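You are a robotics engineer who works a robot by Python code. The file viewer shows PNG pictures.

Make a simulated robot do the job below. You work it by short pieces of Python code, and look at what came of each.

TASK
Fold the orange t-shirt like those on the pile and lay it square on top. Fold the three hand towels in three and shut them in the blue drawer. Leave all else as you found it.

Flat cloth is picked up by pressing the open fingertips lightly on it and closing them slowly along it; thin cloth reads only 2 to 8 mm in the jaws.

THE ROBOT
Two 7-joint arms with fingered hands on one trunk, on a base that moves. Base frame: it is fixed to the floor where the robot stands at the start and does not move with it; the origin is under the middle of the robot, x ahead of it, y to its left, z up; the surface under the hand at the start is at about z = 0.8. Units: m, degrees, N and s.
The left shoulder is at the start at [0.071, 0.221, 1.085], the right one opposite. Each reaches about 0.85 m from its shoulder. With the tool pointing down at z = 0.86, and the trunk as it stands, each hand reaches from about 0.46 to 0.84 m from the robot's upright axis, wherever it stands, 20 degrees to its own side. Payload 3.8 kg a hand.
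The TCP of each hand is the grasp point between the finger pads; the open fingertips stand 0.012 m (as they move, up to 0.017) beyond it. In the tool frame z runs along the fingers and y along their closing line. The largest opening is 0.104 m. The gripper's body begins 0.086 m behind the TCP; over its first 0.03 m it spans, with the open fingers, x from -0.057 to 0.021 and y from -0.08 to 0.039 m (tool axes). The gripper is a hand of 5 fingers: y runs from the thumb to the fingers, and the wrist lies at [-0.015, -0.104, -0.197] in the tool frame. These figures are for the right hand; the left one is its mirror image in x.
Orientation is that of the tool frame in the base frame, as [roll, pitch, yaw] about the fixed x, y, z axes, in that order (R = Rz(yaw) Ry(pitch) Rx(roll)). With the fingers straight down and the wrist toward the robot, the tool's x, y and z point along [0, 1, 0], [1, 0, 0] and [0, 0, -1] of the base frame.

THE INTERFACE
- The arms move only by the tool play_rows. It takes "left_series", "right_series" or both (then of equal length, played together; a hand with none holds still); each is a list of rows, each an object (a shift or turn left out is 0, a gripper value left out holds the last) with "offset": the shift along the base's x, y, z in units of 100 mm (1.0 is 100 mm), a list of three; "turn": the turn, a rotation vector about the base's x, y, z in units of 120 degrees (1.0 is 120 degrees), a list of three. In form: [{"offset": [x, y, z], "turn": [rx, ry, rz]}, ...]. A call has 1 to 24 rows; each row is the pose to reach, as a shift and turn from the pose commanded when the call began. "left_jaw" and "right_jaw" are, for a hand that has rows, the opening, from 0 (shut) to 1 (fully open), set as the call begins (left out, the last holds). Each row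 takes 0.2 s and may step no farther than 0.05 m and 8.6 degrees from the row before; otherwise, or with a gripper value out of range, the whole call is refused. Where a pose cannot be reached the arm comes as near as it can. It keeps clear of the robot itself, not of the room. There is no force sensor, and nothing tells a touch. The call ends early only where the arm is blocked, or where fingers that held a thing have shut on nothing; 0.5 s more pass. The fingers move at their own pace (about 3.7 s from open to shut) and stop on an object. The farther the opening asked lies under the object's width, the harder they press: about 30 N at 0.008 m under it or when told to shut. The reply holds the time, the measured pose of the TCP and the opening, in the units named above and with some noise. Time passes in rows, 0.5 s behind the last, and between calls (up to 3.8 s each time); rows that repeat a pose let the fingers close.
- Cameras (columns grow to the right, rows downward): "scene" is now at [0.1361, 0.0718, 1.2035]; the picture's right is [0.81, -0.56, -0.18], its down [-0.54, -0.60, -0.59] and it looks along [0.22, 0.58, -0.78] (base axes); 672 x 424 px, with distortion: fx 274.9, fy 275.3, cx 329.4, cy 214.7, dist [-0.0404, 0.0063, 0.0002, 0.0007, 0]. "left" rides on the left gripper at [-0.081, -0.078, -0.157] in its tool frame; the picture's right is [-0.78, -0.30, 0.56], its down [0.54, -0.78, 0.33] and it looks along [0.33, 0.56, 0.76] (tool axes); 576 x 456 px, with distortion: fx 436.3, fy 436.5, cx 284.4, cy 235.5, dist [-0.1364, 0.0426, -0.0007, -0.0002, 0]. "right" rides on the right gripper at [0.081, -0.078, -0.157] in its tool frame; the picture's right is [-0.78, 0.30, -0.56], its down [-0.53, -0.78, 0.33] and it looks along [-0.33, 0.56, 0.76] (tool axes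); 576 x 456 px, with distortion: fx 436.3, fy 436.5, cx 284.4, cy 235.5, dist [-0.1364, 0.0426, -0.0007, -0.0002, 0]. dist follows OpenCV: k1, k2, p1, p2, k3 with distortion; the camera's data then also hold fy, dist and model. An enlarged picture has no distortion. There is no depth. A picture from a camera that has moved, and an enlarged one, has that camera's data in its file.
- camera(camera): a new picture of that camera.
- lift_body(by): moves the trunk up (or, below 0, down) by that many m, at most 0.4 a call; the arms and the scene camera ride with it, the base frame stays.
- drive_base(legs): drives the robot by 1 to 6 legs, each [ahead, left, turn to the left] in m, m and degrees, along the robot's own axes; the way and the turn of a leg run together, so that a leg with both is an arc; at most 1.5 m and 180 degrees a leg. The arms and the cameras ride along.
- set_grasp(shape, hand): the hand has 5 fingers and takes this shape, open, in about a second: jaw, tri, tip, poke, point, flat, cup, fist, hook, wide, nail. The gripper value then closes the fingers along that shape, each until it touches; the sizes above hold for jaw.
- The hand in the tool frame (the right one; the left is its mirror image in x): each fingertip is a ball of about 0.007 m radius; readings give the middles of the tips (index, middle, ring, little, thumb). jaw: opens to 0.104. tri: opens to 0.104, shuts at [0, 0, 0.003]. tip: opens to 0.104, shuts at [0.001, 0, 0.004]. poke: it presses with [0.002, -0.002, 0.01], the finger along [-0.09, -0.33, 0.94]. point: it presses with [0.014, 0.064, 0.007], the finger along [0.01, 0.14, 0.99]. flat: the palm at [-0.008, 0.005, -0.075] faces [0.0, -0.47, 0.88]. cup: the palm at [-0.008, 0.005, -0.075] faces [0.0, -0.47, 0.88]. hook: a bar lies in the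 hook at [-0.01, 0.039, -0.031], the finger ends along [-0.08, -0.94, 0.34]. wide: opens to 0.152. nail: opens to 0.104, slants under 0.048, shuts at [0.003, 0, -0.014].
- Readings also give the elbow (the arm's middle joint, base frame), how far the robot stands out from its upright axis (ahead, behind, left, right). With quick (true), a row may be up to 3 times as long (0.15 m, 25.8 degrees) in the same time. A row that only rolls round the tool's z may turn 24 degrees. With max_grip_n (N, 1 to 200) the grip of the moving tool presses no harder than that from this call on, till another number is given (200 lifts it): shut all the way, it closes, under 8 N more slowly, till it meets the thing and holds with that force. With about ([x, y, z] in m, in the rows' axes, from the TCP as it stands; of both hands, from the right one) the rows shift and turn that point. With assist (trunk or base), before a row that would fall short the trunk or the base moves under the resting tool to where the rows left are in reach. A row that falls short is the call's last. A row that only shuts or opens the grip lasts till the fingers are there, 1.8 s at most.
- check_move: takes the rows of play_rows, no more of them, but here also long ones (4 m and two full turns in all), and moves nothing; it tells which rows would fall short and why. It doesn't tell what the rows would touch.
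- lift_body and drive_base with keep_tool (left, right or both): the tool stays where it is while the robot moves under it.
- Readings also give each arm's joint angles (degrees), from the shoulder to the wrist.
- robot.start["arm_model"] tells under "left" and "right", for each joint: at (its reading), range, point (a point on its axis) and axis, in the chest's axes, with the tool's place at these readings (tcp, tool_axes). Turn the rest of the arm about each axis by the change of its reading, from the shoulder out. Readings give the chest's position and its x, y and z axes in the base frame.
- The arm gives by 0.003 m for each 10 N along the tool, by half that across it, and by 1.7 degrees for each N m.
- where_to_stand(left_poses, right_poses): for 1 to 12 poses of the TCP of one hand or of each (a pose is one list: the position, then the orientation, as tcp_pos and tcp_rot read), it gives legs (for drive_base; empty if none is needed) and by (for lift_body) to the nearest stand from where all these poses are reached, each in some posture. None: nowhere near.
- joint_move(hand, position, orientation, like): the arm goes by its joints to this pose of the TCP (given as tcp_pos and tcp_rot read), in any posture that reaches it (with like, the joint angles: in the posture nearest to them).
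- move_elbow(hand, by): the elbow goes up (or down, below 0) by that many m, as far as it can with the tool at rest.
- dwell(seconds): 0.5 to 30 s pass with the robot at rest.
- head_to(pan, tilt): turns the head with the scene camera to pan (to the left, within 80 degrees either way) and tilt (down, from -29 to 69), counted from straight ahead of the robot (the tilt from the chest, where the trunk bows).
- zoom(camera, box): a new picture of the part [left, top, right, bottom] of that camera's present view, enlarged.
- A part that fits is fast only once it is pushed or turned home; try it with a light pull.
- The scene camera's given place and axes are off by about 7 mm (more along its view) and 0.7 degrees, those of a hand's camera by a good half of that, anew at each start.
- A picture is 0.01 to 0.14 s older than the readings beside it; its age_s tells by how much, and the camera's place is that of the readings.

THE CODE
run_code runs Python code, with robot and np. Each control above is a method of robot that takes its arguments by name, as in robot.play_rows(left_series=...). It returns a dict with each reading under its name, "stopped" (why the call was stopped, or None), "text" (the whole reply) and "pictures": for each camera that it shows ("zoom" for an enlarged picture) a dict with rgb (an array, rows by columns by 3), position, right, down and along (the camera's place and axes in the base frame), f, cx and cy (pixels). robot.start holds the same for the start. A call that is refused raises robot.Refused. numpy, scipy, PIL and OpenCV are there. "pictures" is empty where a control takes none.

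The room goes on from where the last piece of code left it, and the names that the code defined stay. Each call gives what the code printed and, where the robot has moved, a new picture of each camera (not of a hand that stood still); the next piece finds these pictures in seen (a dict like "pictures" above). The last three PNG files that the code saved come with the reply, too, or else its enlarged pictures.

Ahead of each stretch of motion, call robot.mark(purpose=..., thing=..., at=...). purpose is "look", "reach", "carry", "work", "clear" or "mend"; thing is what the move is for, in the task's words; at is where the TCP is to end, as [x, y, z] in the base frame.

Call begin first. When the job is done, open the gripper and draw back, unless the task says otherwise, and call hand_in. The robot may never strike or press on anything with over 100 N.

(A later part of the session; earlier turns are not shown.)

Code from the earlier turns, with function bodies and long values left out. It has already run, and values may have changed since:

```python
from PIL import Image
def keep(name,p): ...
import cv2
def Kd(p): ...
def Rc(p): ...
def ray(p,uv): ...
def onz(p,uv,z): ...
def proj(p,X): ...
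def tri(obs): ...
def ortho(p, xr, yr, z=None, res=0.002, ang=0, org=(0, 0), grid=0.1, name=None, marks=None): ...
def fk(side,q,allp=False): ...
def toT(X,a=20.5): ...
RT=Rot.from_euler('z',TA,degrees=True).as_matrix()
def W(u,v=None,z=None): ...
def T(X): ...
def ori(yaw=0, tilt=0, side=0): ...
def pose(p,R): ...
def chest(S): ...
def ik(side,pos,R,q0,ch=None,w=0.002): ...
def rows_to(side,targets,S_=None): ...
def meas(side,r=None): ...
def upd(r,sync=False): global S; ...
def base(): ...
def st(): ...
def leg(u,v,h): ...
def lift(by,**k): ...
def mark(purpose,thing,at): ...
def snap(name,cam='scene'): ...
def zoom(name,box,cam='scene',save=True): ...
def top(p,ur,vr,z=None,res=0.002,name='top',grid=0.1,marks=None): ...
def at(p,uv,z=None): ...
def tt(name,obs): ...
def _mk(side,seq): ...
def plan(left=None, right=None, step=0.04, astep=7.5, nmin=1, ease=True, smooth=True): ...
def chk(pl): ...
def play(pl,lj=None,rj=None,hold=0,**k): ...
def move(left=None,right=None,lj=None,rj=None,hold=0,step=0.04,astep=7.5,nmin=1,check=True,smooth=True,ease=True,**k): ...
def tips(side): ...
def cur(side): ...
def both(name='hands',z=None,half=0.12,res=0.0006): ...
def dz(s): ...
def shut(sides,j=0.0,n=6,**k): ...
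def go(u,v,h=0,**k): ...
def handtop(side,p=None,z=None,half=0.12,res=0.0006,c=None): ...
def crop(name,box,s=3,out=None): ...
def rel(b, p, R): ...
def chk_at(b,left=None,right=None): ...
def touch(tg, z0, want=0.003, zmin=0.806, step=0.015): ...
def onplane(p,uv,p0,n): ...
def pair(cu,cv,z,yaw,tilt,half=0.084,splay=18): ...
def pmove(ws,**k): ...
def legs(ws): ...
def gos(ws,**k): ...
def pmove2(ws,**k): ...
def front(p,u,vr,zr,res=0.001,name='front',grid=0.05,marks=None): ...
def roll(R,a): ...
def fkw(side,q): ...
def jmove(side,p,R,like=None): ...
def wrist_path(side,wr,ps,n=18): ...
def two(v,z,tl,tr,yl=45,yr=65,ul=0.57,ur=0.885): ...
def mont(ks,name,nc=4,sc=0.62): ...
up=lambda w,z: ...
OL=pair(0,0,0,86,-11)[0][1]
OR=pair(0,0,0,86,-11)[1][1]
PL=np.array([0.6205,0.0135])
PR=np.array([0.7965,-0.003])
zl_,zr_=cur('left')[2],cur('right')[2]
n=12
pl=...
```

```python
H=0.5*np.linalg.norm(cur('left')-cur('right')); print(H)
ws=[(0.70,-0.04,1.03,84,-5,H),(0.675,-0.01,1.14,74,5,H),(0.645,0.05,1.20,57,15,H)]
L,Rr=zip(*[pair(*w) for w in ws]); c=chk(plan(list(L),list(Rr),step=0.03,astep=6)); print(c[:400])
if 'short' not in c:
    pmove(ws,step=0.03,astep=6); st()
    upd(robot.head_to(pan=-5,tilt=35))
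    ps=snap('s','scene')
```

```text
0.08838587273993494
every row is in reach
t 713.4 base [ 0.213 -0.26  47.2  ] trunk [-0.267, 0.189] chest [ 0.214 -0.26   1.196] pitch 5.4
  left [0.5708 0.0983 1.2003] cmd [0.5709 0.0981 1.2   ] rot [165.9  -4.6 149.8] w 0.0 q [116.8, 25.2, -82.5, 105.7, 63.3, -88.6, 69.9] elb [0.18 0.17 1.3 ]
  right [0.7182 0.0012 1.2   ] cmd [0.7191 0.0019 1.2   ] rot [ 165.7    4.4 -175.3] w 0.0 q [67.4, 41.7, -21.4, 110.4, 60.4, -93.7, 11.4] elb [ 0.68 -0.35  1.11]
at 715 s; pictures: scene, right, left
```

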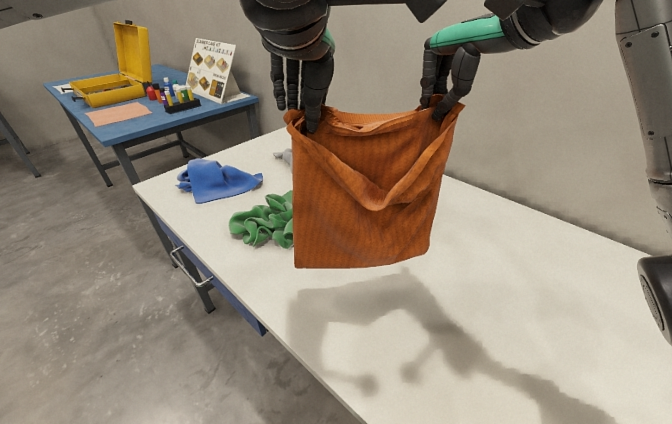

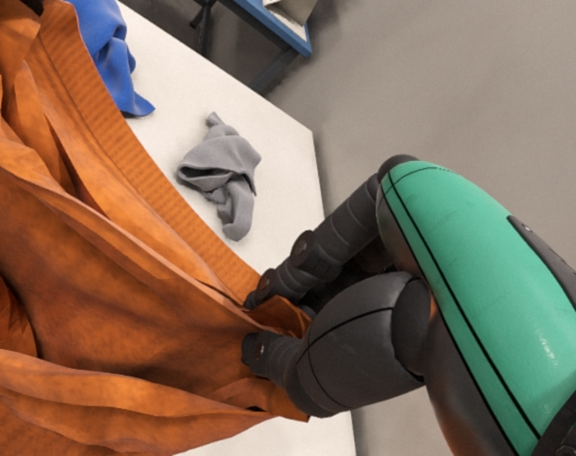

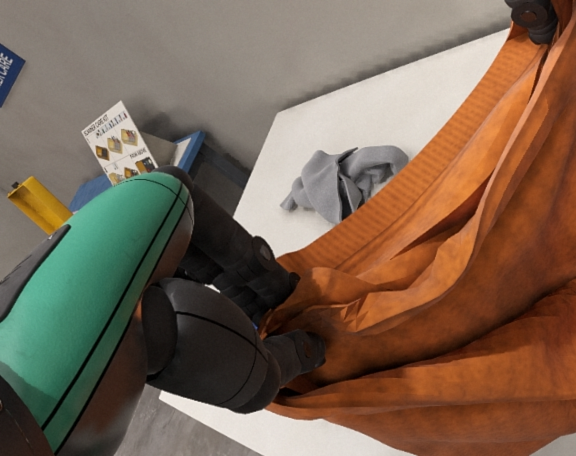

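```python
gos([(0.15,-0.56,23),(0.16,-0.86,0)]); st()
H=0.094
ws=[(0.80,-0.875,1.21,3,25,H),(0.90,-0.862,1.20,0,32,H)]
L,Rr=zip(*[pair(*w) for w in ws]); c=chk(plan(list(L),list(Rr),step=0.03,astep=6)); print(c[:400])
if 'short' not in c:
    pmove(ws,step=0.025,astep=6,hold=2); st()
    upd(robot.head_to(pan=0,tilt=35))
    ps=snap('s','scene'); z1=zoom('z1',(200,30,470,330))
```

```text
t 721.3 base [ 0.159 -0.858 -0.4  ] trunk [-0.268, 0.188] chest [ 0.157 -0.859  1.196] pitch 5.4
  left [ 0.6629 -0.8803  1.2004] cmd [ 0.6629 -0.8803  1.2004] rot [165.9  -4.6 102.5] w 0.0 q [116.8, 25.1, -82.5, 105.6, 63.2, -88.6, 70.0] elb [ 0.45 -0.54  1.3 ]
  right [ 0.6909 -1.0544  1.2   ] cmd [ 0.6909 -1.0544  1.2   ] rot [165.7   4.4 137.2] w 0.0 q [67.4, 41.7, -21.4, 110.3, 60.5, -93.6, 11.3] elb [ 0.41 -1.27  1.11]
every row is in reach
t 725.0 base [ 0.159 -0.858 -0.4  ] trunk [-0.268, 0.188] chest [ 0.157 -0.858  1.198] pitch 5.4
  left [ 0.8997 -0.767   1.1999] cmd [ 0.9   -0.768  1.2  ] rot [149.2  -9.3  94.9] w 0.0 q [105.3, 29.2, -84.4, 71.6, 52.5, -46.7, 35.3] elb [ 0.46 -0.52  1.24]
  right [ 0.9001 -0.9538  1.2006] cmd [ 0.9   -0.956  1.2  ] rot [149.3   9.9 125.7] w 0.0 q [80.4, 16.4, -39.8, 71.1, 29.0, -62.0, 12.5] elb [ 0.48 -1.14  1.14]
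at 727 s; pictures: scene, right, left, z1.png
```

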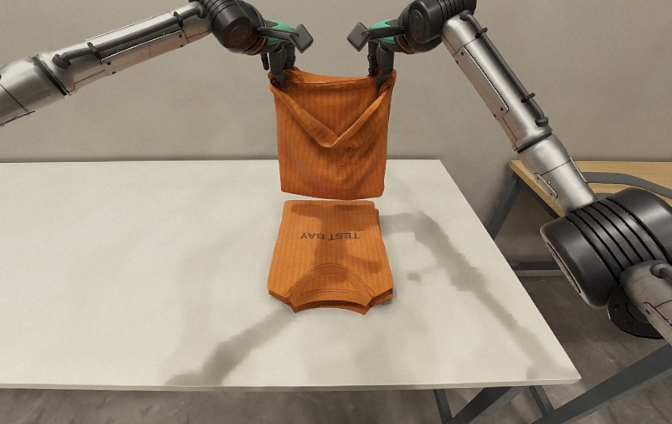

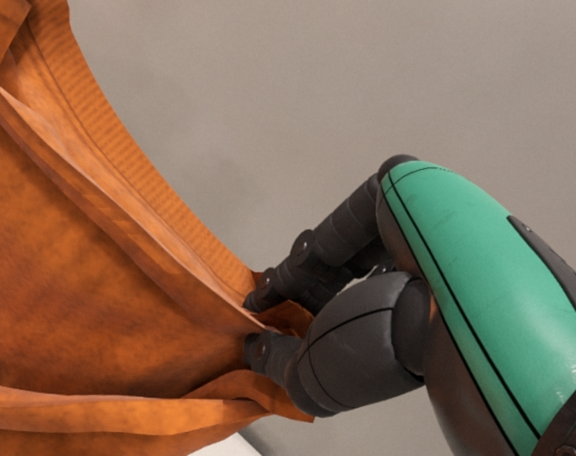

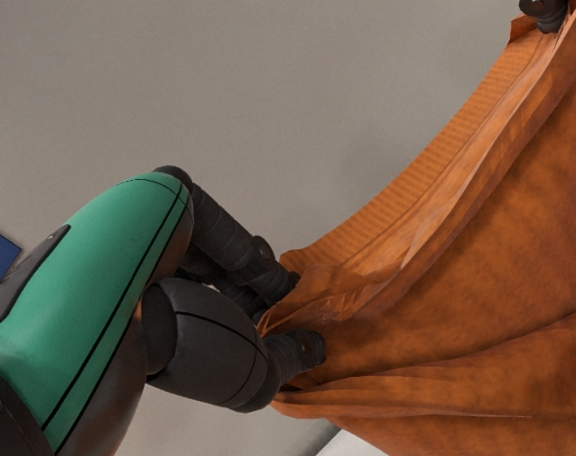

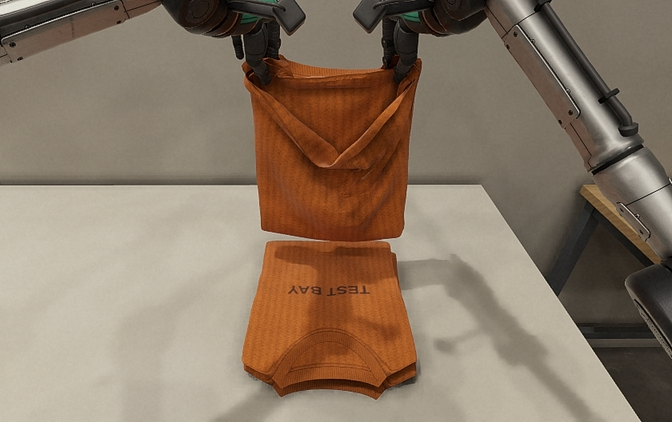

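```python
for u in (0.88,0.90,0.92):
    print(u,onplane(z1,[(261,229),(330,240),(403,235),(243,62),(421,62),(328,167)],(u,0,0),(1,0,0)).round(3).tolist())
for z in (0.815,0.825): print(z,at(z1,[(266,242),(388,242),(243,366),(416,365),(277,390),(381,388)],z).round(3).tolist())
print([proj(z1,W(tips(s)[4])).round() for s in ('left','right')])
top(z1,(0.55,1.05),(-1.08,-0.66),z=0.822,res=0.0007,name='top',grid=0.05);
```

```text
0.88 [[0.88, -0.735, 0.913], [0.88, -0.865, 0.887], [0.88, -1.005, 0.898], [0.88, -0.742, 1.2], [0.88, -0.992, 1.199], [0.88, -0.861, 1.04]]
0.9 [[0.9, -0.73, 0.899], [0.9, -0.865, 0.872], [0.9, -1.01, 0.883], [0.9, -0.738, 1.195], [0.9, -0.996, 1.195], [0.9, -0.861, 1.03]]
0.92 [[0.92, -0.726, 0.885], [0.92, -0.866, 0.856], [0.92, -1.015, 0.869], [0.92, -0.734, 1.191], [0.92, -1.001, 1.19], [0.92, -0.861, 1.02]]
0.815 [[0.968, -0.723, 0.815], [0.966, -0.996, 0.815], [0.646, -0.725, 0.815], [0.646, -1.0, 0.815], [0.603, -0.783, 0.815], [0.606, -0.94, 0.815]]
0.825 [[0.955, -0.726, 0.825], [0.953, -0.993, 0.825], [0.639, -0.728, 0.825], [0.639, -0.997, 0.825], [0.597, -0.785, 0.825], [0.6, -0.938, 0.825]]
[array([[261.,  68.]]), array([[396.,  67.]])]
at 727 s; pictures: top.png
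```

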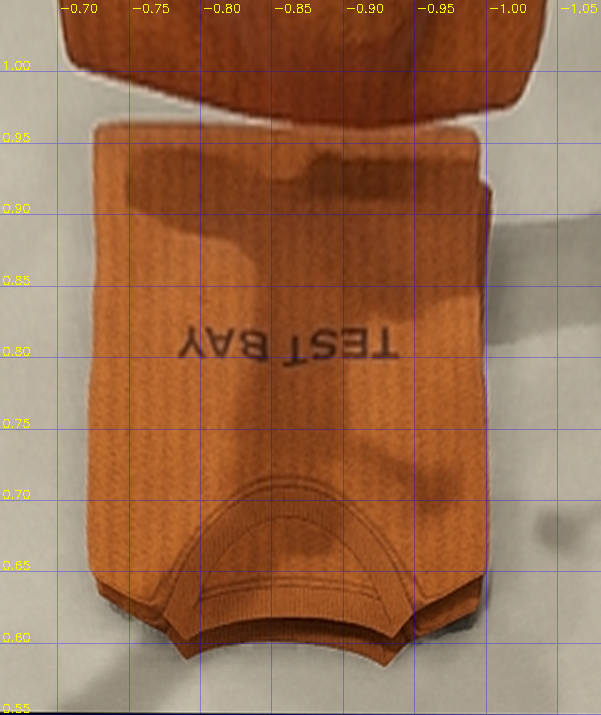

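```python
VC=-0.856
ws=[(0.955,VC,1.175,0,36,H),(0.985,VC,1.142,0,38,H)]
L,Rr=zip(*[pair(*w) for w in ws]); c=chk(plan(list(L),list(Rr),step=0.02,astep=6)); print(c[:300])
ws2=[(0.95,VC,1.127,0,38,H),(0.895,VC,1.10,0,38,H),(0.815,VC,1.045,0,40,H),(0.745,VC,0.97,0,44,H),(0.705,VC,0.91,0,48,H)]
L2,R2=zip(*[pair(*w) for w in ws+ws2+[(0.668,VC,0.862,0,52,H),(0.60,VC,0.865,0,30,H)]]); print(chk(plan(list(L2),list(R2),step=0.03,astep=6))[:300])
if 'short' not in c:
    pmove(ws,step=0.018,hold=3); z1=zoom('z1',(230,60,440,320))
    pmove(ws2,step=0.018); st()
    upd(robot.head_to(pan=0,tilt=45))
    ps=snap('s','scene'); z2=zoom('z2',(220,110,460,340))
```

```text
every row is in reach
every row is in reach
t 738.3 base [ 0.159 -0.858 -0.4  ] trunk [-0.268, 0.188] chest [ 0.158 -0.858  1.197] pitch 5.4
  left [ 0.7047 -0.7616  0.9098] cmd [ 0.705 -0.762  0.91 ] rot [133.5 -13.   97.6] w 0.0 q [60.1, 51.3, -91.7, 116.3, -35.7, -58.6, 91.1] elb [ 0.37 -0.43  1.07]
  right [ 0.7055 -0.9484  0.9098] cmd [ 0.705 -0.95   0.91 ] rot [133.6  13.5 122.3] w 0.0 q [13.1, 31.1, -38.0, 115.6, -36.1, -38.1, 51.0] elb [ 0.25 -1.21  0.94]
at 741 s; pictures: scene, right, left, z1.png, z2.png
```

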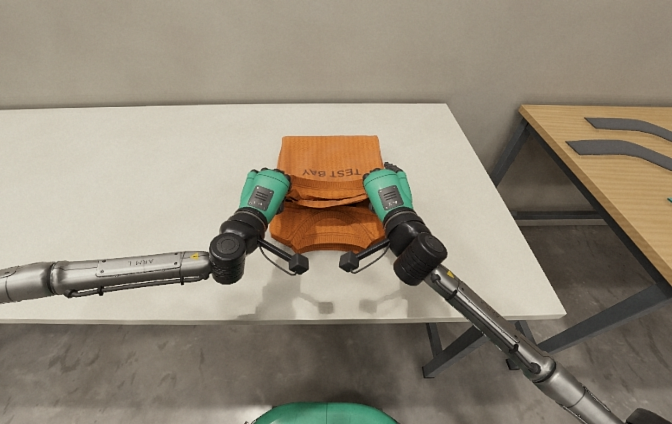

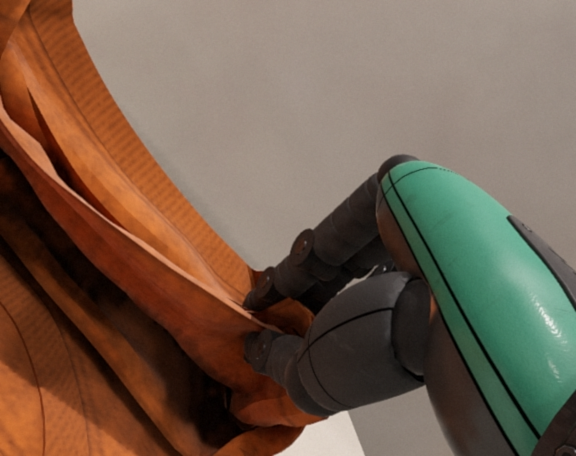

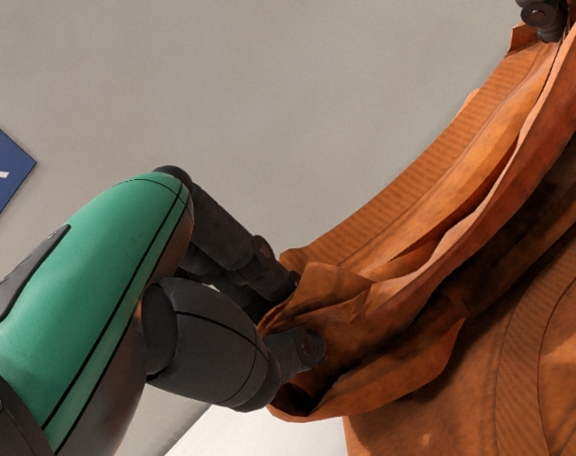

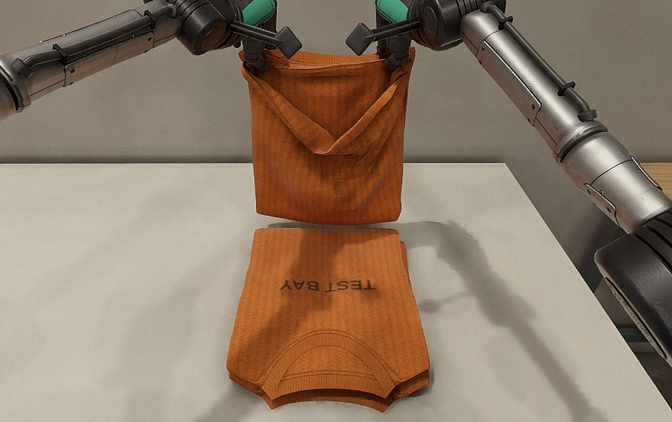

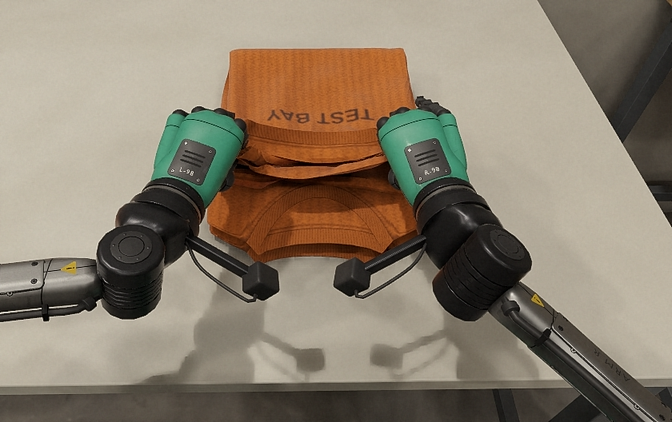

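```python
z3=zoom('z3',(255,120,410,265))
for z in (0.825,0.84,0.85): print(z,at(z2,[(231,50),(404,49),(223,108),(413,107)],z).round(3).tolist())
print(at(z2,[(252,262),(385,263),(208,225)],0.822).round(3).tolist())
top(z3,(0.55,1.05),(-1.08,-0.66),z=0.84,res=0.0007,name='top',grid=0.05);
```

```text
0.825 [[1.003, -0.719, 0.825], [1.005, -1.01, 0.825], [0.856, -0.722, 0.825], [0.857, -1.006, 0.825]]
0.84 [[0.981, -0.723, 0.84], [0.983, -1.005, 0.84], [0.839, -0.727, 0.84], [0.84, -1.001, 0.84]]
0.85 [[0.967, -0.726, 0.85], [0.968, -1.002, 0.85], [0.828, -0.729, 0.85], [0.828, -0.998, 0.85]]
[[0.591, -0.786, 0.822], [0.589, -0.939, 0.822], [0.644, -0.728, 0.822]]
at 745 s; pictures: z3.png, top.png
```

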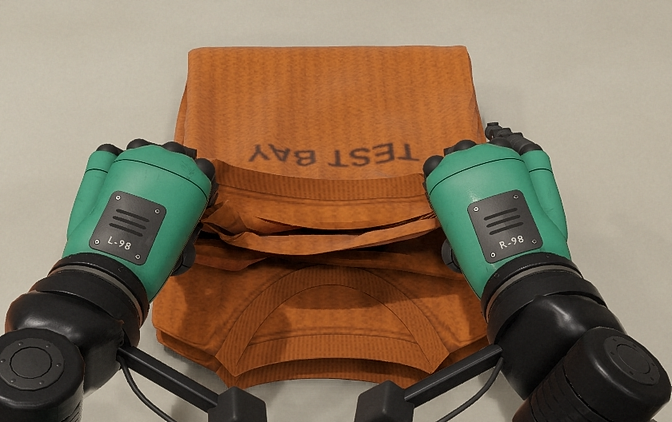

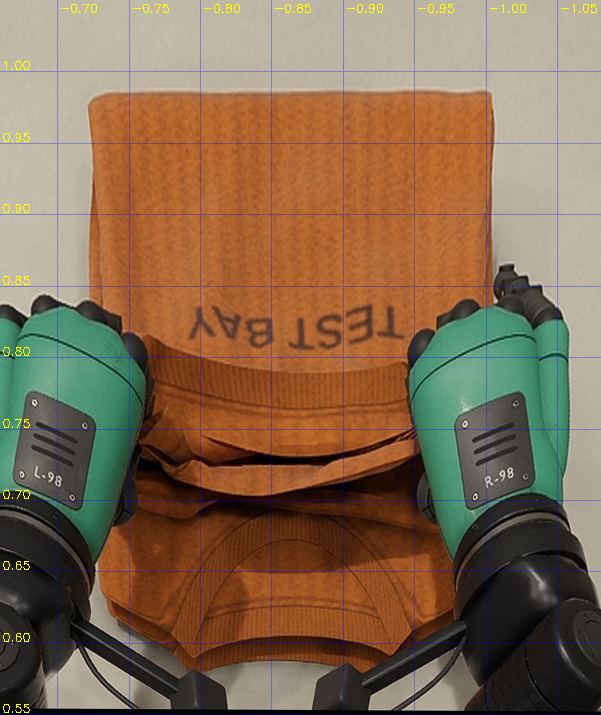

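```python
pmove([(0.678,VC,0.88,0,51,H),(0.662,VC,0.865,0,53,H)],step=0.012); 
z3=zoom('z3',(255,120,410,265),save=False); print(at(z3,[(190,48),(467,47)],0.848).round(3))
mark('clear','orange t-shirt',(0.58,-0.76,0.93))
shut(['left','right'],0.3,n=5); st()
z4=zoom('z4',(255,120,410,275))
```

```text
[[ 0.969 -0.725  0.848]
 [ 0.969 -1.002  0.848]]
t 754.2 base [ 0.159 -0.858 -0.4  ] trunk [-0.268, 0.188] chest [ 0.158 -0.858  1.196] pitch 5.4
  left [ 0.6614 -0.7611  0.8648] cmd [ 0.662 -0.762  0.865] rot [128.5 -14.2  99. ] w 0.0245 q [52.1, 50.3, -96.1, 114.7, -52.9, -65.4, 98.8] elb [ 0.35 -0.43  1.05]
  right [ 0.6621 -0.9486  0.865 ] cmd [ 0.662 -0.95   0.865] rot [128.6  14.4 121.6] w 0.0281 q [-1.4, 27.3, -34.0, 114.1, -64.8, -29.0, 68.4] elb [ 0.19 -1.2   0.92]
at 754 s; pictures: scene, right, left, z4.png
```

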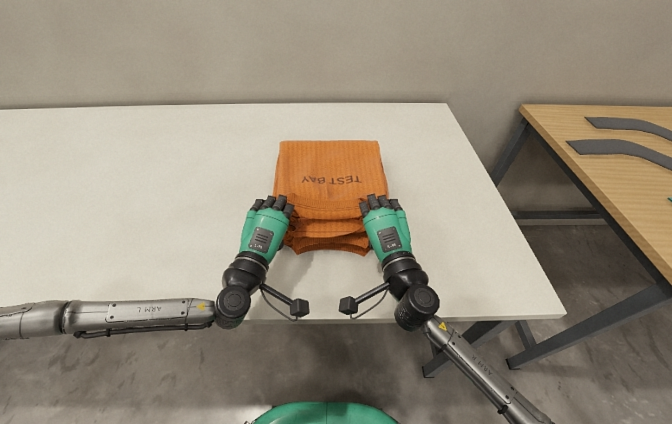

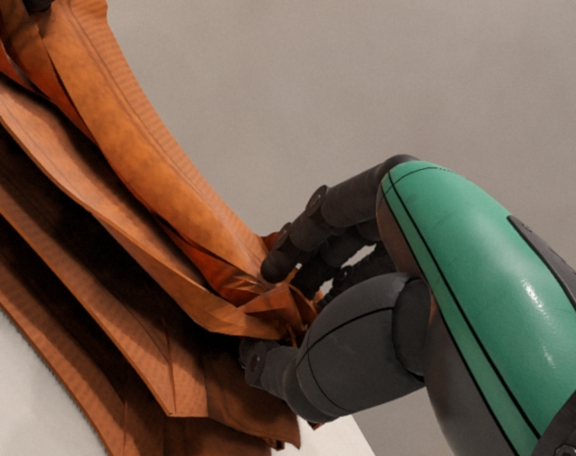

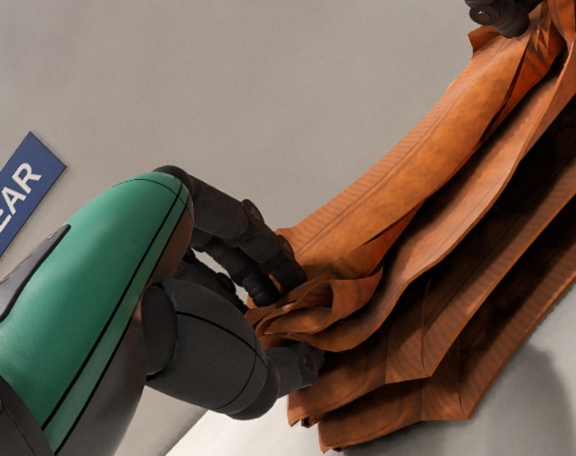

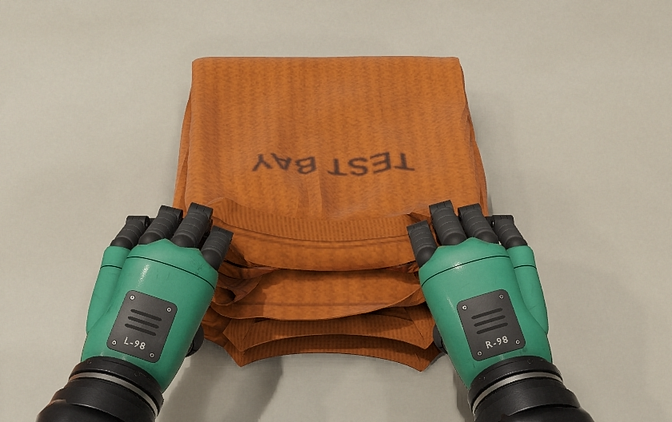

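```python
pmove([(0.635,VC,0.862,0,48,H),(0.605,VC,0.863,0,30,H),(0.575,VC,0.868,0,18,H+0.005),(0.575,VC,0.94,0,15,0.17)],step=0.018,lj=0.35,rj=0.35); st()
ps=snap('s','scene'); z4=zoom('z4',(255,120,410,275))
```

```text
t 757.7 base [ 0.159 -0.858 -0.4  ] trunk [-0.268, 0.188] chest [ 0.158 -0.858  1.196] pitch 5.4
  left [ 0.5761 -0.6848  0.9398] cmd [ 0.575 -0.686  0.94 ] rot [165.7  -4.5  92.8] w 0.0342 q [69.3, 79.7, -84.0, 143.9, 23.1, -55.6, 64.7] elb [ 0.27 -0.36  1.16]
  right [ 0.5755 -1.025   0.9403] cmd [ 0.575 -1.026  0.94 ] rot [165.7   4.6 127.7] w 0.0353 q [6.9, 55.1, -19.0, 143.6, 22.7, -68.5, 35.5] elb [ 0.23 -1.31  1.02]
at 758 s; pictures: scene, right, left, z4.png
```

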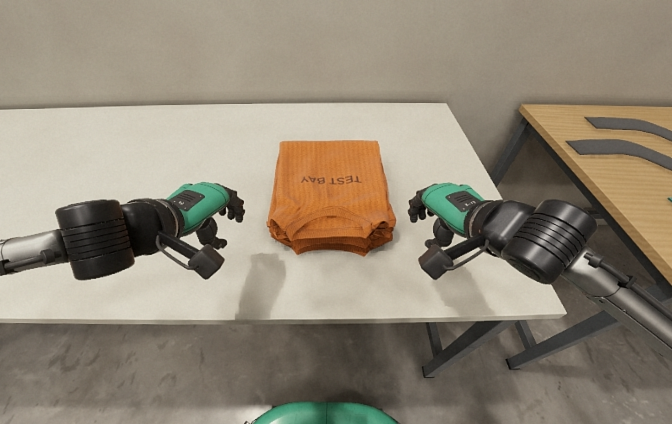

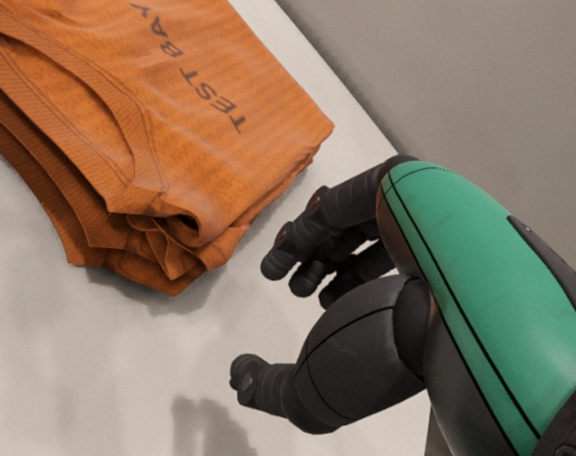

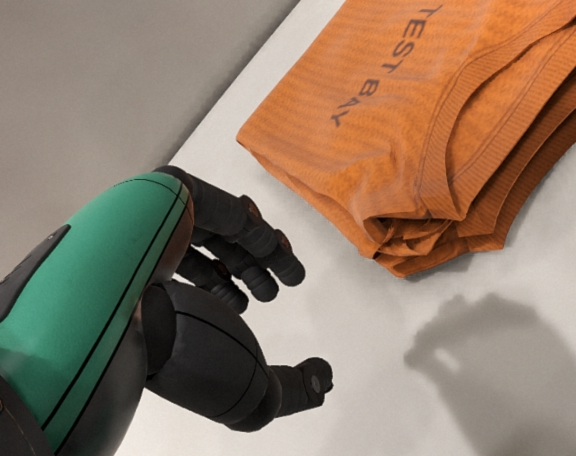

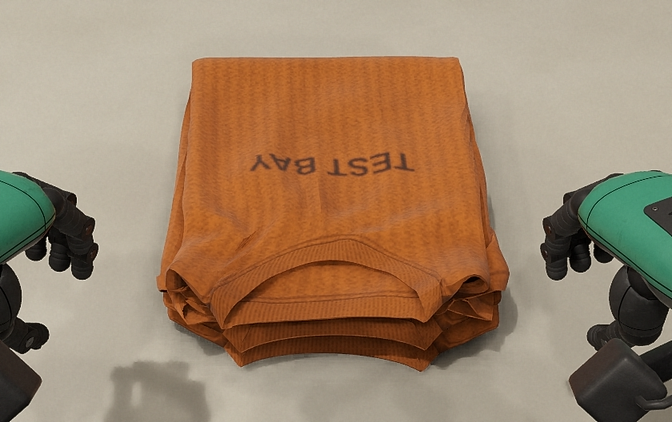

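```python
zl=zoom('zl',(220,0,576,300),'left'); zr=zoom('zr',(0,0,356,310),'right')
top(z4,(0.55,1.05),(-1.08,-0.66),z=0.845,res=0.0007,name='top',grid=0.05);
```

```text
at 758 s; pictures: zl.png, zr.png, top.png
```

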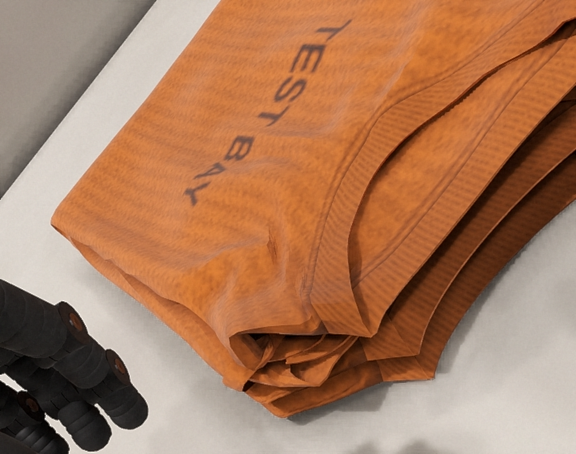

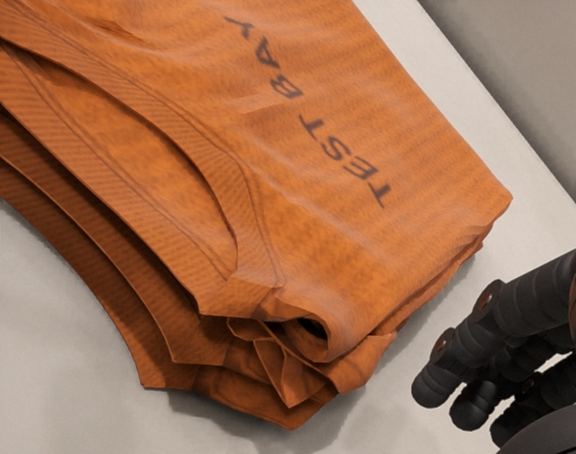

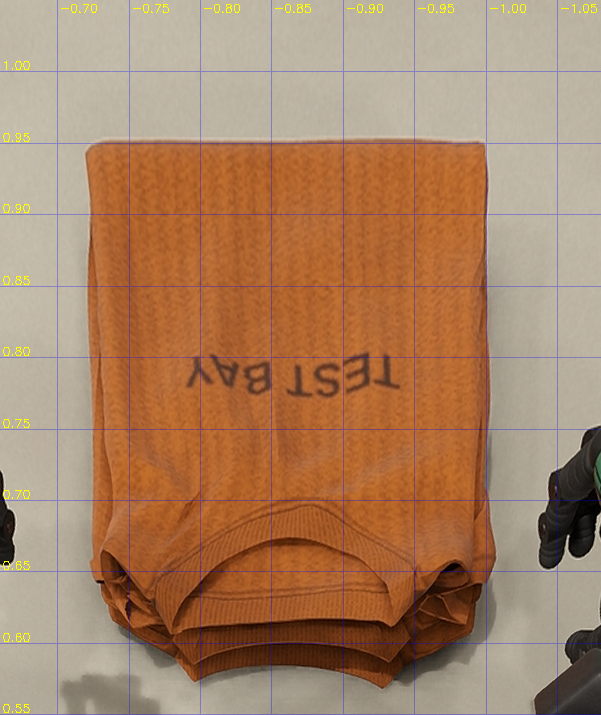

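```python
tt('my collar L',[('zl',(372,336)),('z4',(223,329))]); tt('my collar R',[('zr',(201,314)),('z4',(428,322))])
tt('pile1 collar L',[('zl',(418,355)),('z4',(240,352))]); tt('pile1 collar R',[('zr',(173,362)),('z4',(424,350))])
tt('pile2 collar L',[('zl',(434,379)),('z4',(240,366))]); tt('pile2 collar R',[('zr',(141,386)),('z4',(421,372))])
tt('far L',[('zl',(52,222)),('z4',(192,60))]); tt('far R',[('zr',(512,198)),('z4',(461,59))])
tt('Y',[('zl',(192,200)),('zr',(232,22)),('z4',(260,162))])
tt('neck',[('zl',(445,100)),('z4',(300,263))])
tt('shoulder L top',[('zl',(232,335)),('z4',(170,268))]); tt('shoulder R top',[('zr',(325,325)),('z4',(480,275))])
tt('pile corner L',[('zl',(286,418)),('z4',(170,318))]); tt('pile corner R',[('zr',(293,429)),('z4',(498,328))])
```

```text
my collar L [ 0.6119 -0.7787  0.8446] [0.0047, 0.0047]
my collar R [ 0.5955 -0.9334  0.8737] [0.0031, 0.0031]
pile1 collar L [ 0.6146 -0.7888  0.8078] [0.0047, 0.0047]
pile1 collar R [ 0.6042 -0.9359  0.825 ] [0.0042, 0.0042]
pile2 collar L [ 0.6149 -0.7871  0.7854] [0.0043, 0.0043]
pile2 collar R [ 0.5967 -0.9344  0.805 ] [0.0044, 0.0044]
far L [ 0.9323 -0.7175  0.8585] [0.0058, 0.0058]
far R [ 0.8731 -0.9863  0.8976] [0.0001, 0.0001]
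Y [ 0.7773 -0.7929  0.8621] [0.0064, 0.0034, 0.0087]
neck [ 0.6063 -0.8421  0.9191] [0.0031, 0.0031]
shoulder L top [ 0.6374 -0.7406  0.8846] [0.0033, 0.0033]
shoulder R top [ 0.6104 -0.968   0.9071] [0.0019, 0.0019]
pile corner L [ 0.6496 -0.7263  0.8044] [0.0041, 0.0041]
pile corner R [ 0.6103 -0.9925  0.8461] [0.0049, 0.0049]
at 758 s; pictures: none, as the robot has not moved
```

```python
def orth(p,ur,vr,z,res):
    us=np.arange(ur[1],ur[0],-res); vs=np.arange(vr[1],vr[0],-res)
    U,V=np.meshgrid(us,vs,indexing='ij'); X=np.stack([U,V,np.full_like(U,z)],-1)@RT.T
    uv=proj(p,X.reshape(-1,3)).reshape(U.shape+(2,)).astype(np.float32)
    g=cv2.cvtColor(np.ascontiguousarray(p['rgb']),cv2.COLOR_RGB2GRAY).astype(np.float32)
    h,w=g.shape; ok=(uv[...,0]>1)&(uv[...,0]<w-2)&(uv[...,1]>1)&(uv[...,1]<h-2)
    return np.log(cv2.remap(g,uv[...,0],uv[...,1],cv2.INTER_LINEAR)+10),ok
def sweep(pa,pb,ur,vr,zs,res=0.001,sig=9,shift=(0,0)):
    out=[]
    for z in zs:
        a,oa=orth(pa,ur,vr,z,res); b,ob=orth(pb,(ur[0]+shift[0],ur[1]+shift[0]),(vr[0]+shift[1],vr[1]+shift[1]),z,res)
        n0=min(a.shape[0],b.shape[0]); n1=min(a.shape[1],b.shape[1]); a,b,oa,ob=[x[:n0,:n1] for x in (a,b,oa,ob)]
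        f=lambda x:cv2.GaussianBlur(x,(0,0),1.2)-cv2.GaussianBlur(x,(0,0),5)
        a=f(a);b=f(b); G=lambda x:cv2.GaussianBlur(x,(0,0),sig)
        n=G(a*b)/np.sqrt(G(a*a)*G(b*b)+1e-9); n[~(oa&ob)]=-1; out.append(n)
    out=np.array(out); return zs[out.argmax(0)],out.max(0)
pl_=snap('l','left'); pr=snap('r','right')
zs=np.arange(0.79,0.92,0.002)
Z,C=sweep(pl_,pr,(0.57,0.99),(-1.03,-0.69),zs)
for i in range(10,420,25): print('%.3f'%(0.99-i*0.001),' '.join(('%.3f'%Z[i,j] if C[i,j]>0.45 else '  -  ') for j in range(45,310,25)))
print(T(pl_['position']).round(3),T(pr['position']).round(3))
```

```text
0.980 0.792 0.830 0.810 0.828 0.826 0.790 0.826 0.826 0.808   -   0.790
0.955   -   0.830 0.810 0.812 0.810 0.790 0.842 0.826 0.808   -   0.792
0.930   -     -   0.810 0.812 0.826 0.840 0.842 0.808 0.810   -   0.792
0.905 0.800   -     -   0.826 0.852 0.824 0.824 0.840   -   0.796 0.794
0.880 0.802   -     -   0.842 0.852 0.838 0.866 0.840   -     -   0.794
0.855 0.806   -     -   0.792 0.850 0.850 0.852   -     -     -   0.798
0.830 0.808 0.836 0.862   -   0.862 0.862   -   0.794   -     -   0.800
0.805 0.812   -   0.822 0.792   -   0.870   -   0.812   -   0.822 0.802
0.780 0.816   -   0.824 0.810 0.810   -     -     -   0.818   -   0.804
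0.755   -     -     -   0.838   -     -     -   0.844 0.850   -   0.806
0.730   -     -     -     -   0.860 0.860 0.854   -   0.852   -     -  
0.705   -     -     -   0.860 0.858 0.858 0.856   -     -     -     -  
0.680   -     -     -   0.854 0.852 0.852 0.848 0.852   -     -     -  
0.655   -     -     -   0.856 0.816 0.818 0.806   -     -     -     -  
0.630   -     -     -     -   0.828 0.832   -     -     -     -     -  
0.605   -     -     -     -     -     -     -     -     -     -     -  
0.580   -     -     -     -     -     -     -     -     -     -     -  
[ 0.44  -0.737  1.066] [ 0.439 -0.972  1.067]
at 758 s; pictures: none, as the robot has not moved
```

```python
mark('work','orange t-shirt',(0.675,-0.755,0.857))
VP=-0.857
pmove([(0.65,VP,0.925,0,6,0.115),(0.672,VP,0.895,0,0,0.098),(0.672,VP,0.858,0,0,0.10),(0.67,VP,0.856,0,0,0.111)],step=0.02,hold=2); print(dz('left'),dz('right'))
mark('clear','orange t-shirt',(0.62,-0.66,1.0))
pmove([(0.67,VP,0.90,0,0,0.113),(0.64,VP,0.99,0,5,0.20)],step=0.03); st()
ps=snap('s','scene'); z5=zoom('z5',(255,120,410,275))
top(z5,(0.55,1.05),(-1.08,-0.66),z=0.845,res=0.0007,name='top',grid=0.05);
```

```text
0.0048000000000000265 0.0047000000000000375
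t 763.0 base [ 0.159 -0.858 -0.4  ] trunk [-0.268, 0.188] chest [ 0.158 -0.858  1.197] pitch 5.4
  left [ 0.6397 -0.656   0.9896] cmd [ 0.64  -0.657  0.99 ] rot [175.4  -1.2  92.5] w 0.0349 q [80.3, 73.7, -76.6, 126.9, 58.5, -59.1, 42.0] elb [ 0.31 -0.37  1.17]
  right [ 0.64   -1.0559  0.9904] cmd [ 0.64  -1.057  0.99 ] rot [175.2   1.5 128.2] w 0.0338 q [30.3, 47.1, -18.2, 126.6, 44.5, -83.8, 22.3] elb [ 0.31 -1.29  1.02]
at 763 s; pictures: scene, right, left, z5.png, top.png
```

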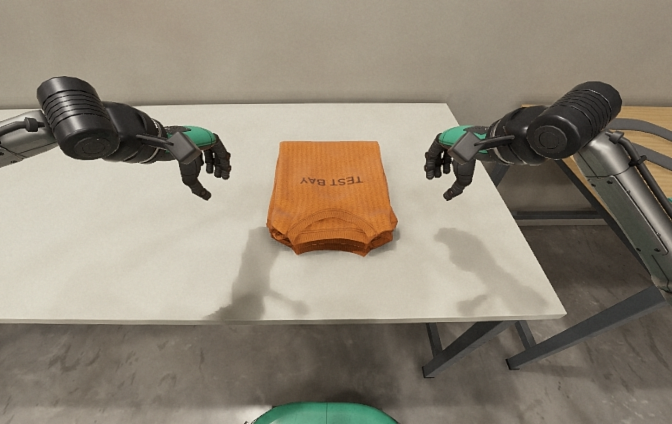

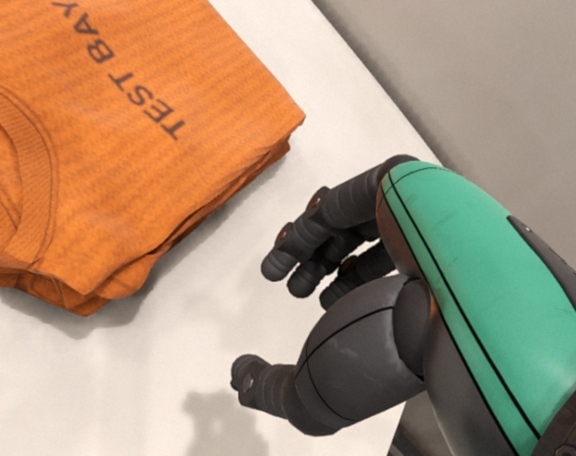

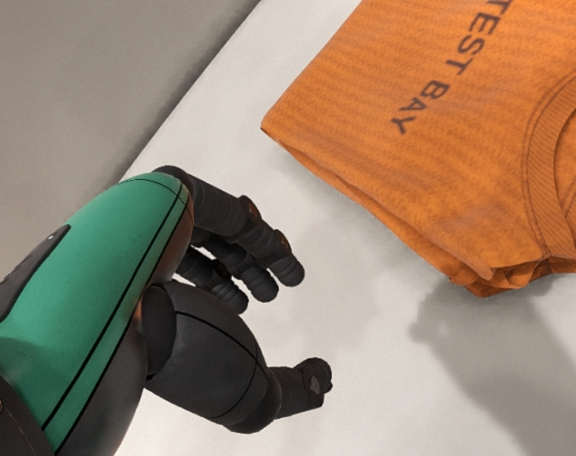

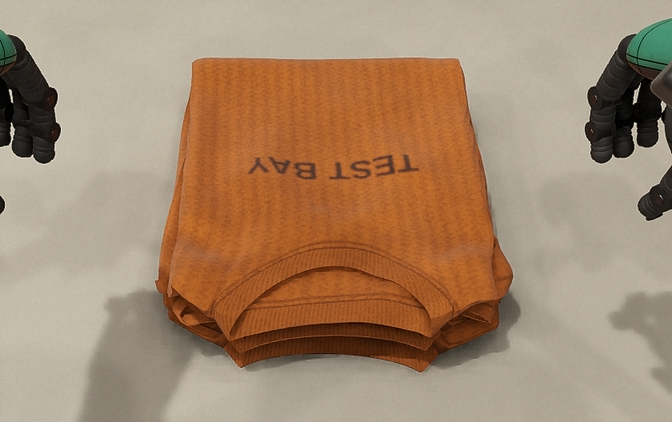

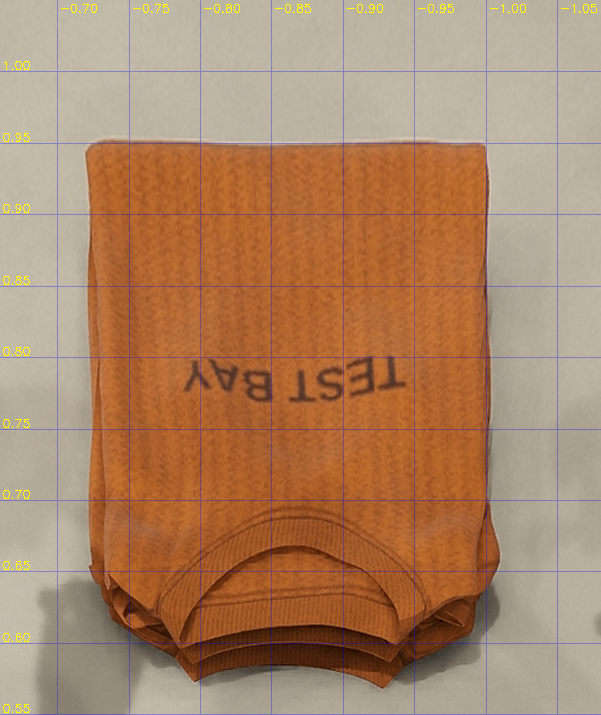

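```python
mark('reach','hand towels',(0.6,0.55,1.0))
go(0.08,0.42,0); upd(robot.head_to(pan=0,tilt=42)); st()
ps=snap('tw','scene')
z1=zoom('z1',(180,80,480,300))
top(z1,(0.42,1.25),(0.1,0.95),z=0.81,res=0.001,name='top',grid=0.05);
```

```text
t 771.8 base [0.08  0.413 0.3  ] trunk [-0.269, 0.188] chest [0.077 0.417 1.197] pitch 5.4
  left [0.5593 0.6196 0.9898] cmd [0.5592 0.6191 0.99  ] rot [175.   -1.5  92.7] w 0.0349 q [80.1, 73.7, -76.6, 127.1, 57.8, -58.9, 42.3] elb [0.22 0.91 1.17]
  right [0.5608 0.2201 0.9902] cmd [0.5608 0.2193 0.99  ] rot [175.2   1.5 128.4] w 0.0338 q [30.3, 47.0, -18.3, 126.5, 44.4, -83.8, 22.2] elb [ 0.23 -0.01  1.02]
at 772 s; pictures: scene, right, left, z1.png, top.png
```

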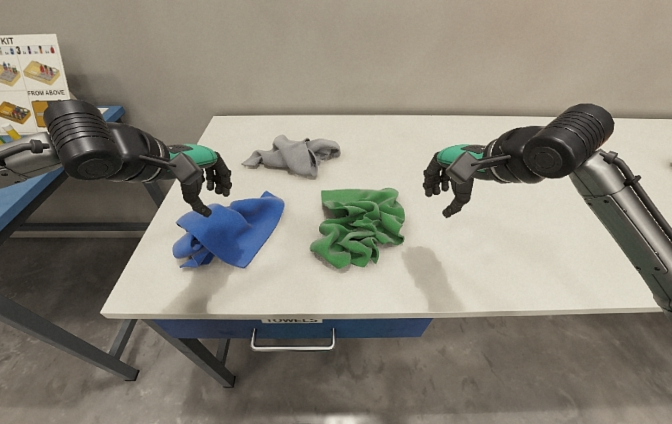

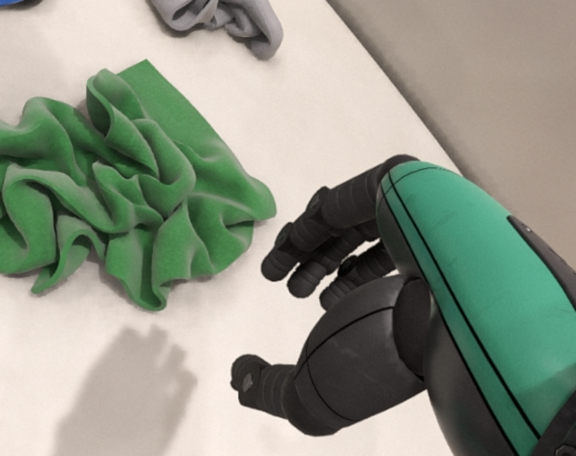

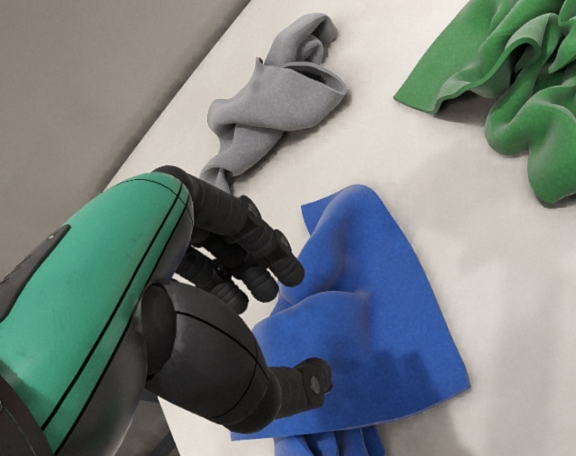

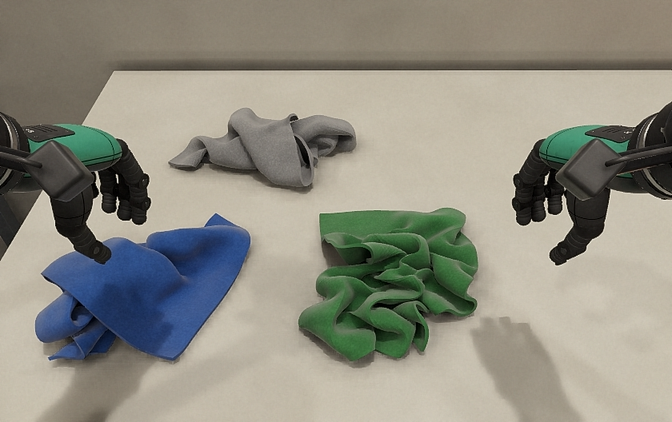

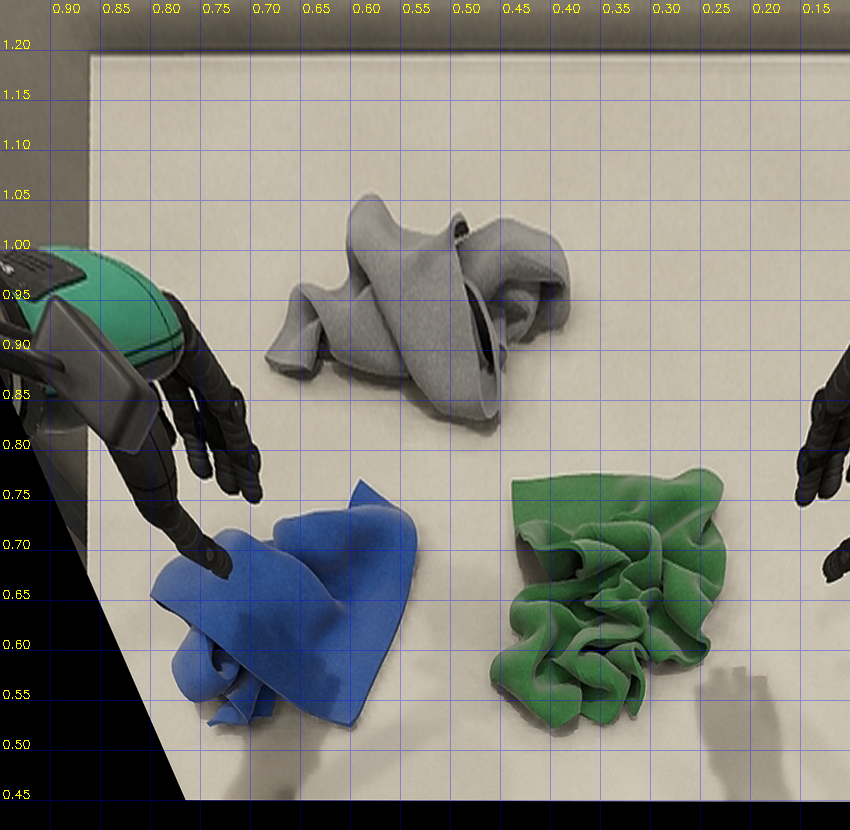

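```python
def zz(name,box,cam='scene',sc=1.5):
    p=zoom(name,box,cam,save=False); Image.fromarray(cv2.resize(p['rgb'],None,fx=sc,fy=sc,interpolation=cv2.INTER_CUBIC)).save(name+'.png'); return p
zg=zz('zg',(300,180,415,275)); zb=zz('zb',(165,183,295,275)); zy=zz('zy',(236,127,348,185))
```

```text
at 772 s; pictures: zg.png, zb.png, zy.png
```

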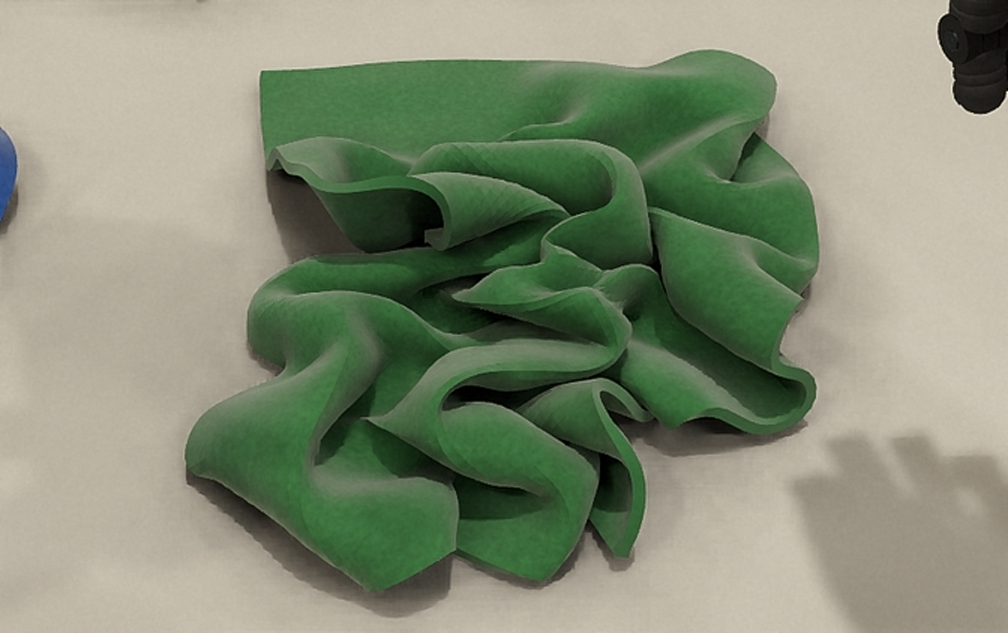

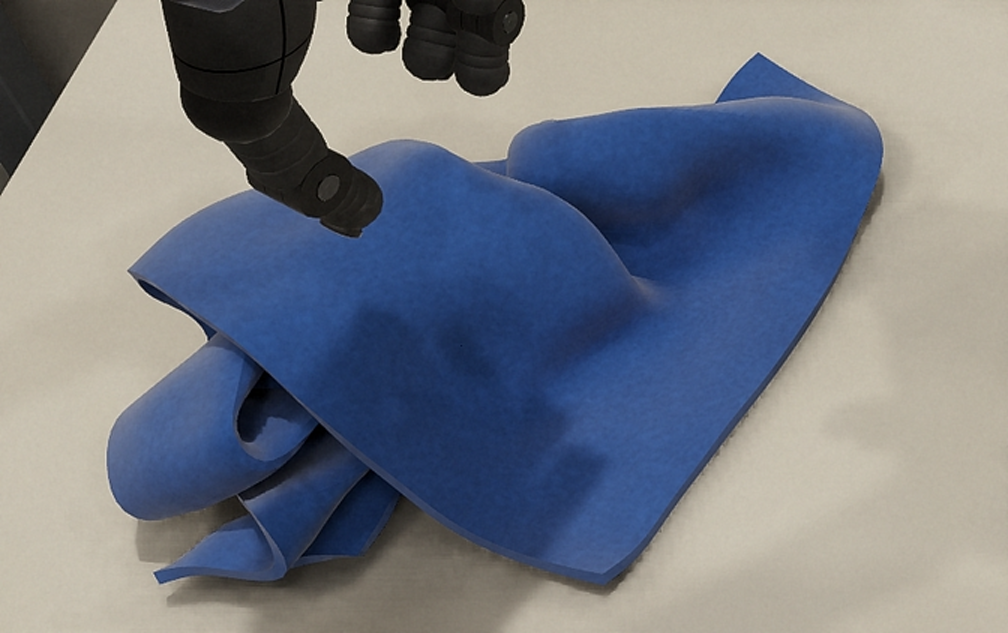

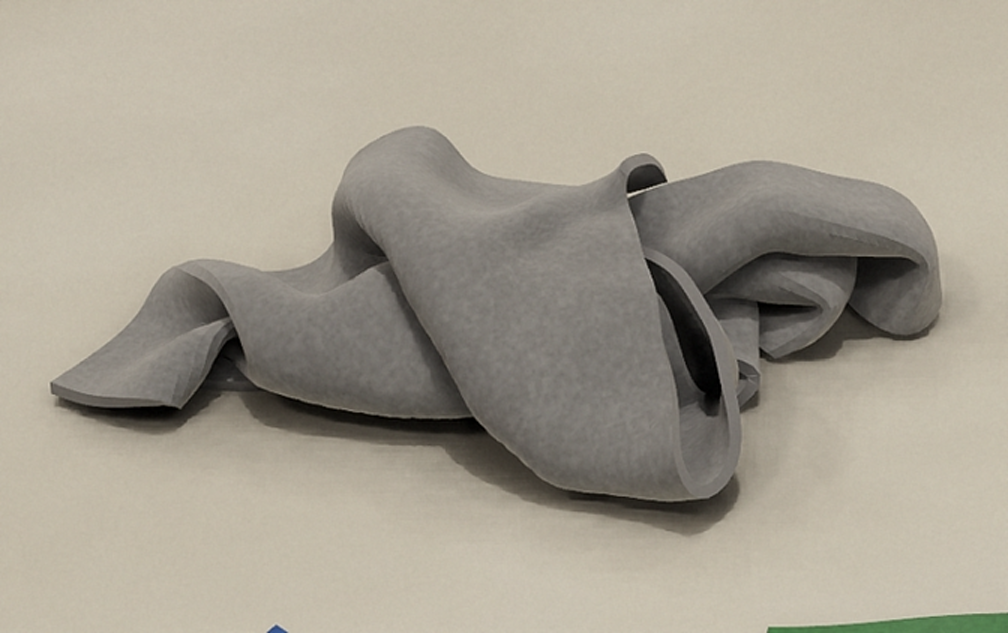

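```python
zgr=zz('zgr',(0,40,300,330),'right'); zbl=zz('zbl',(215,170,500,456),'left'); zd=zz('zd',(130,290,450,380))
```

```text
at 772 s; pictures: zgr.png, zbl.png, zd.png
```

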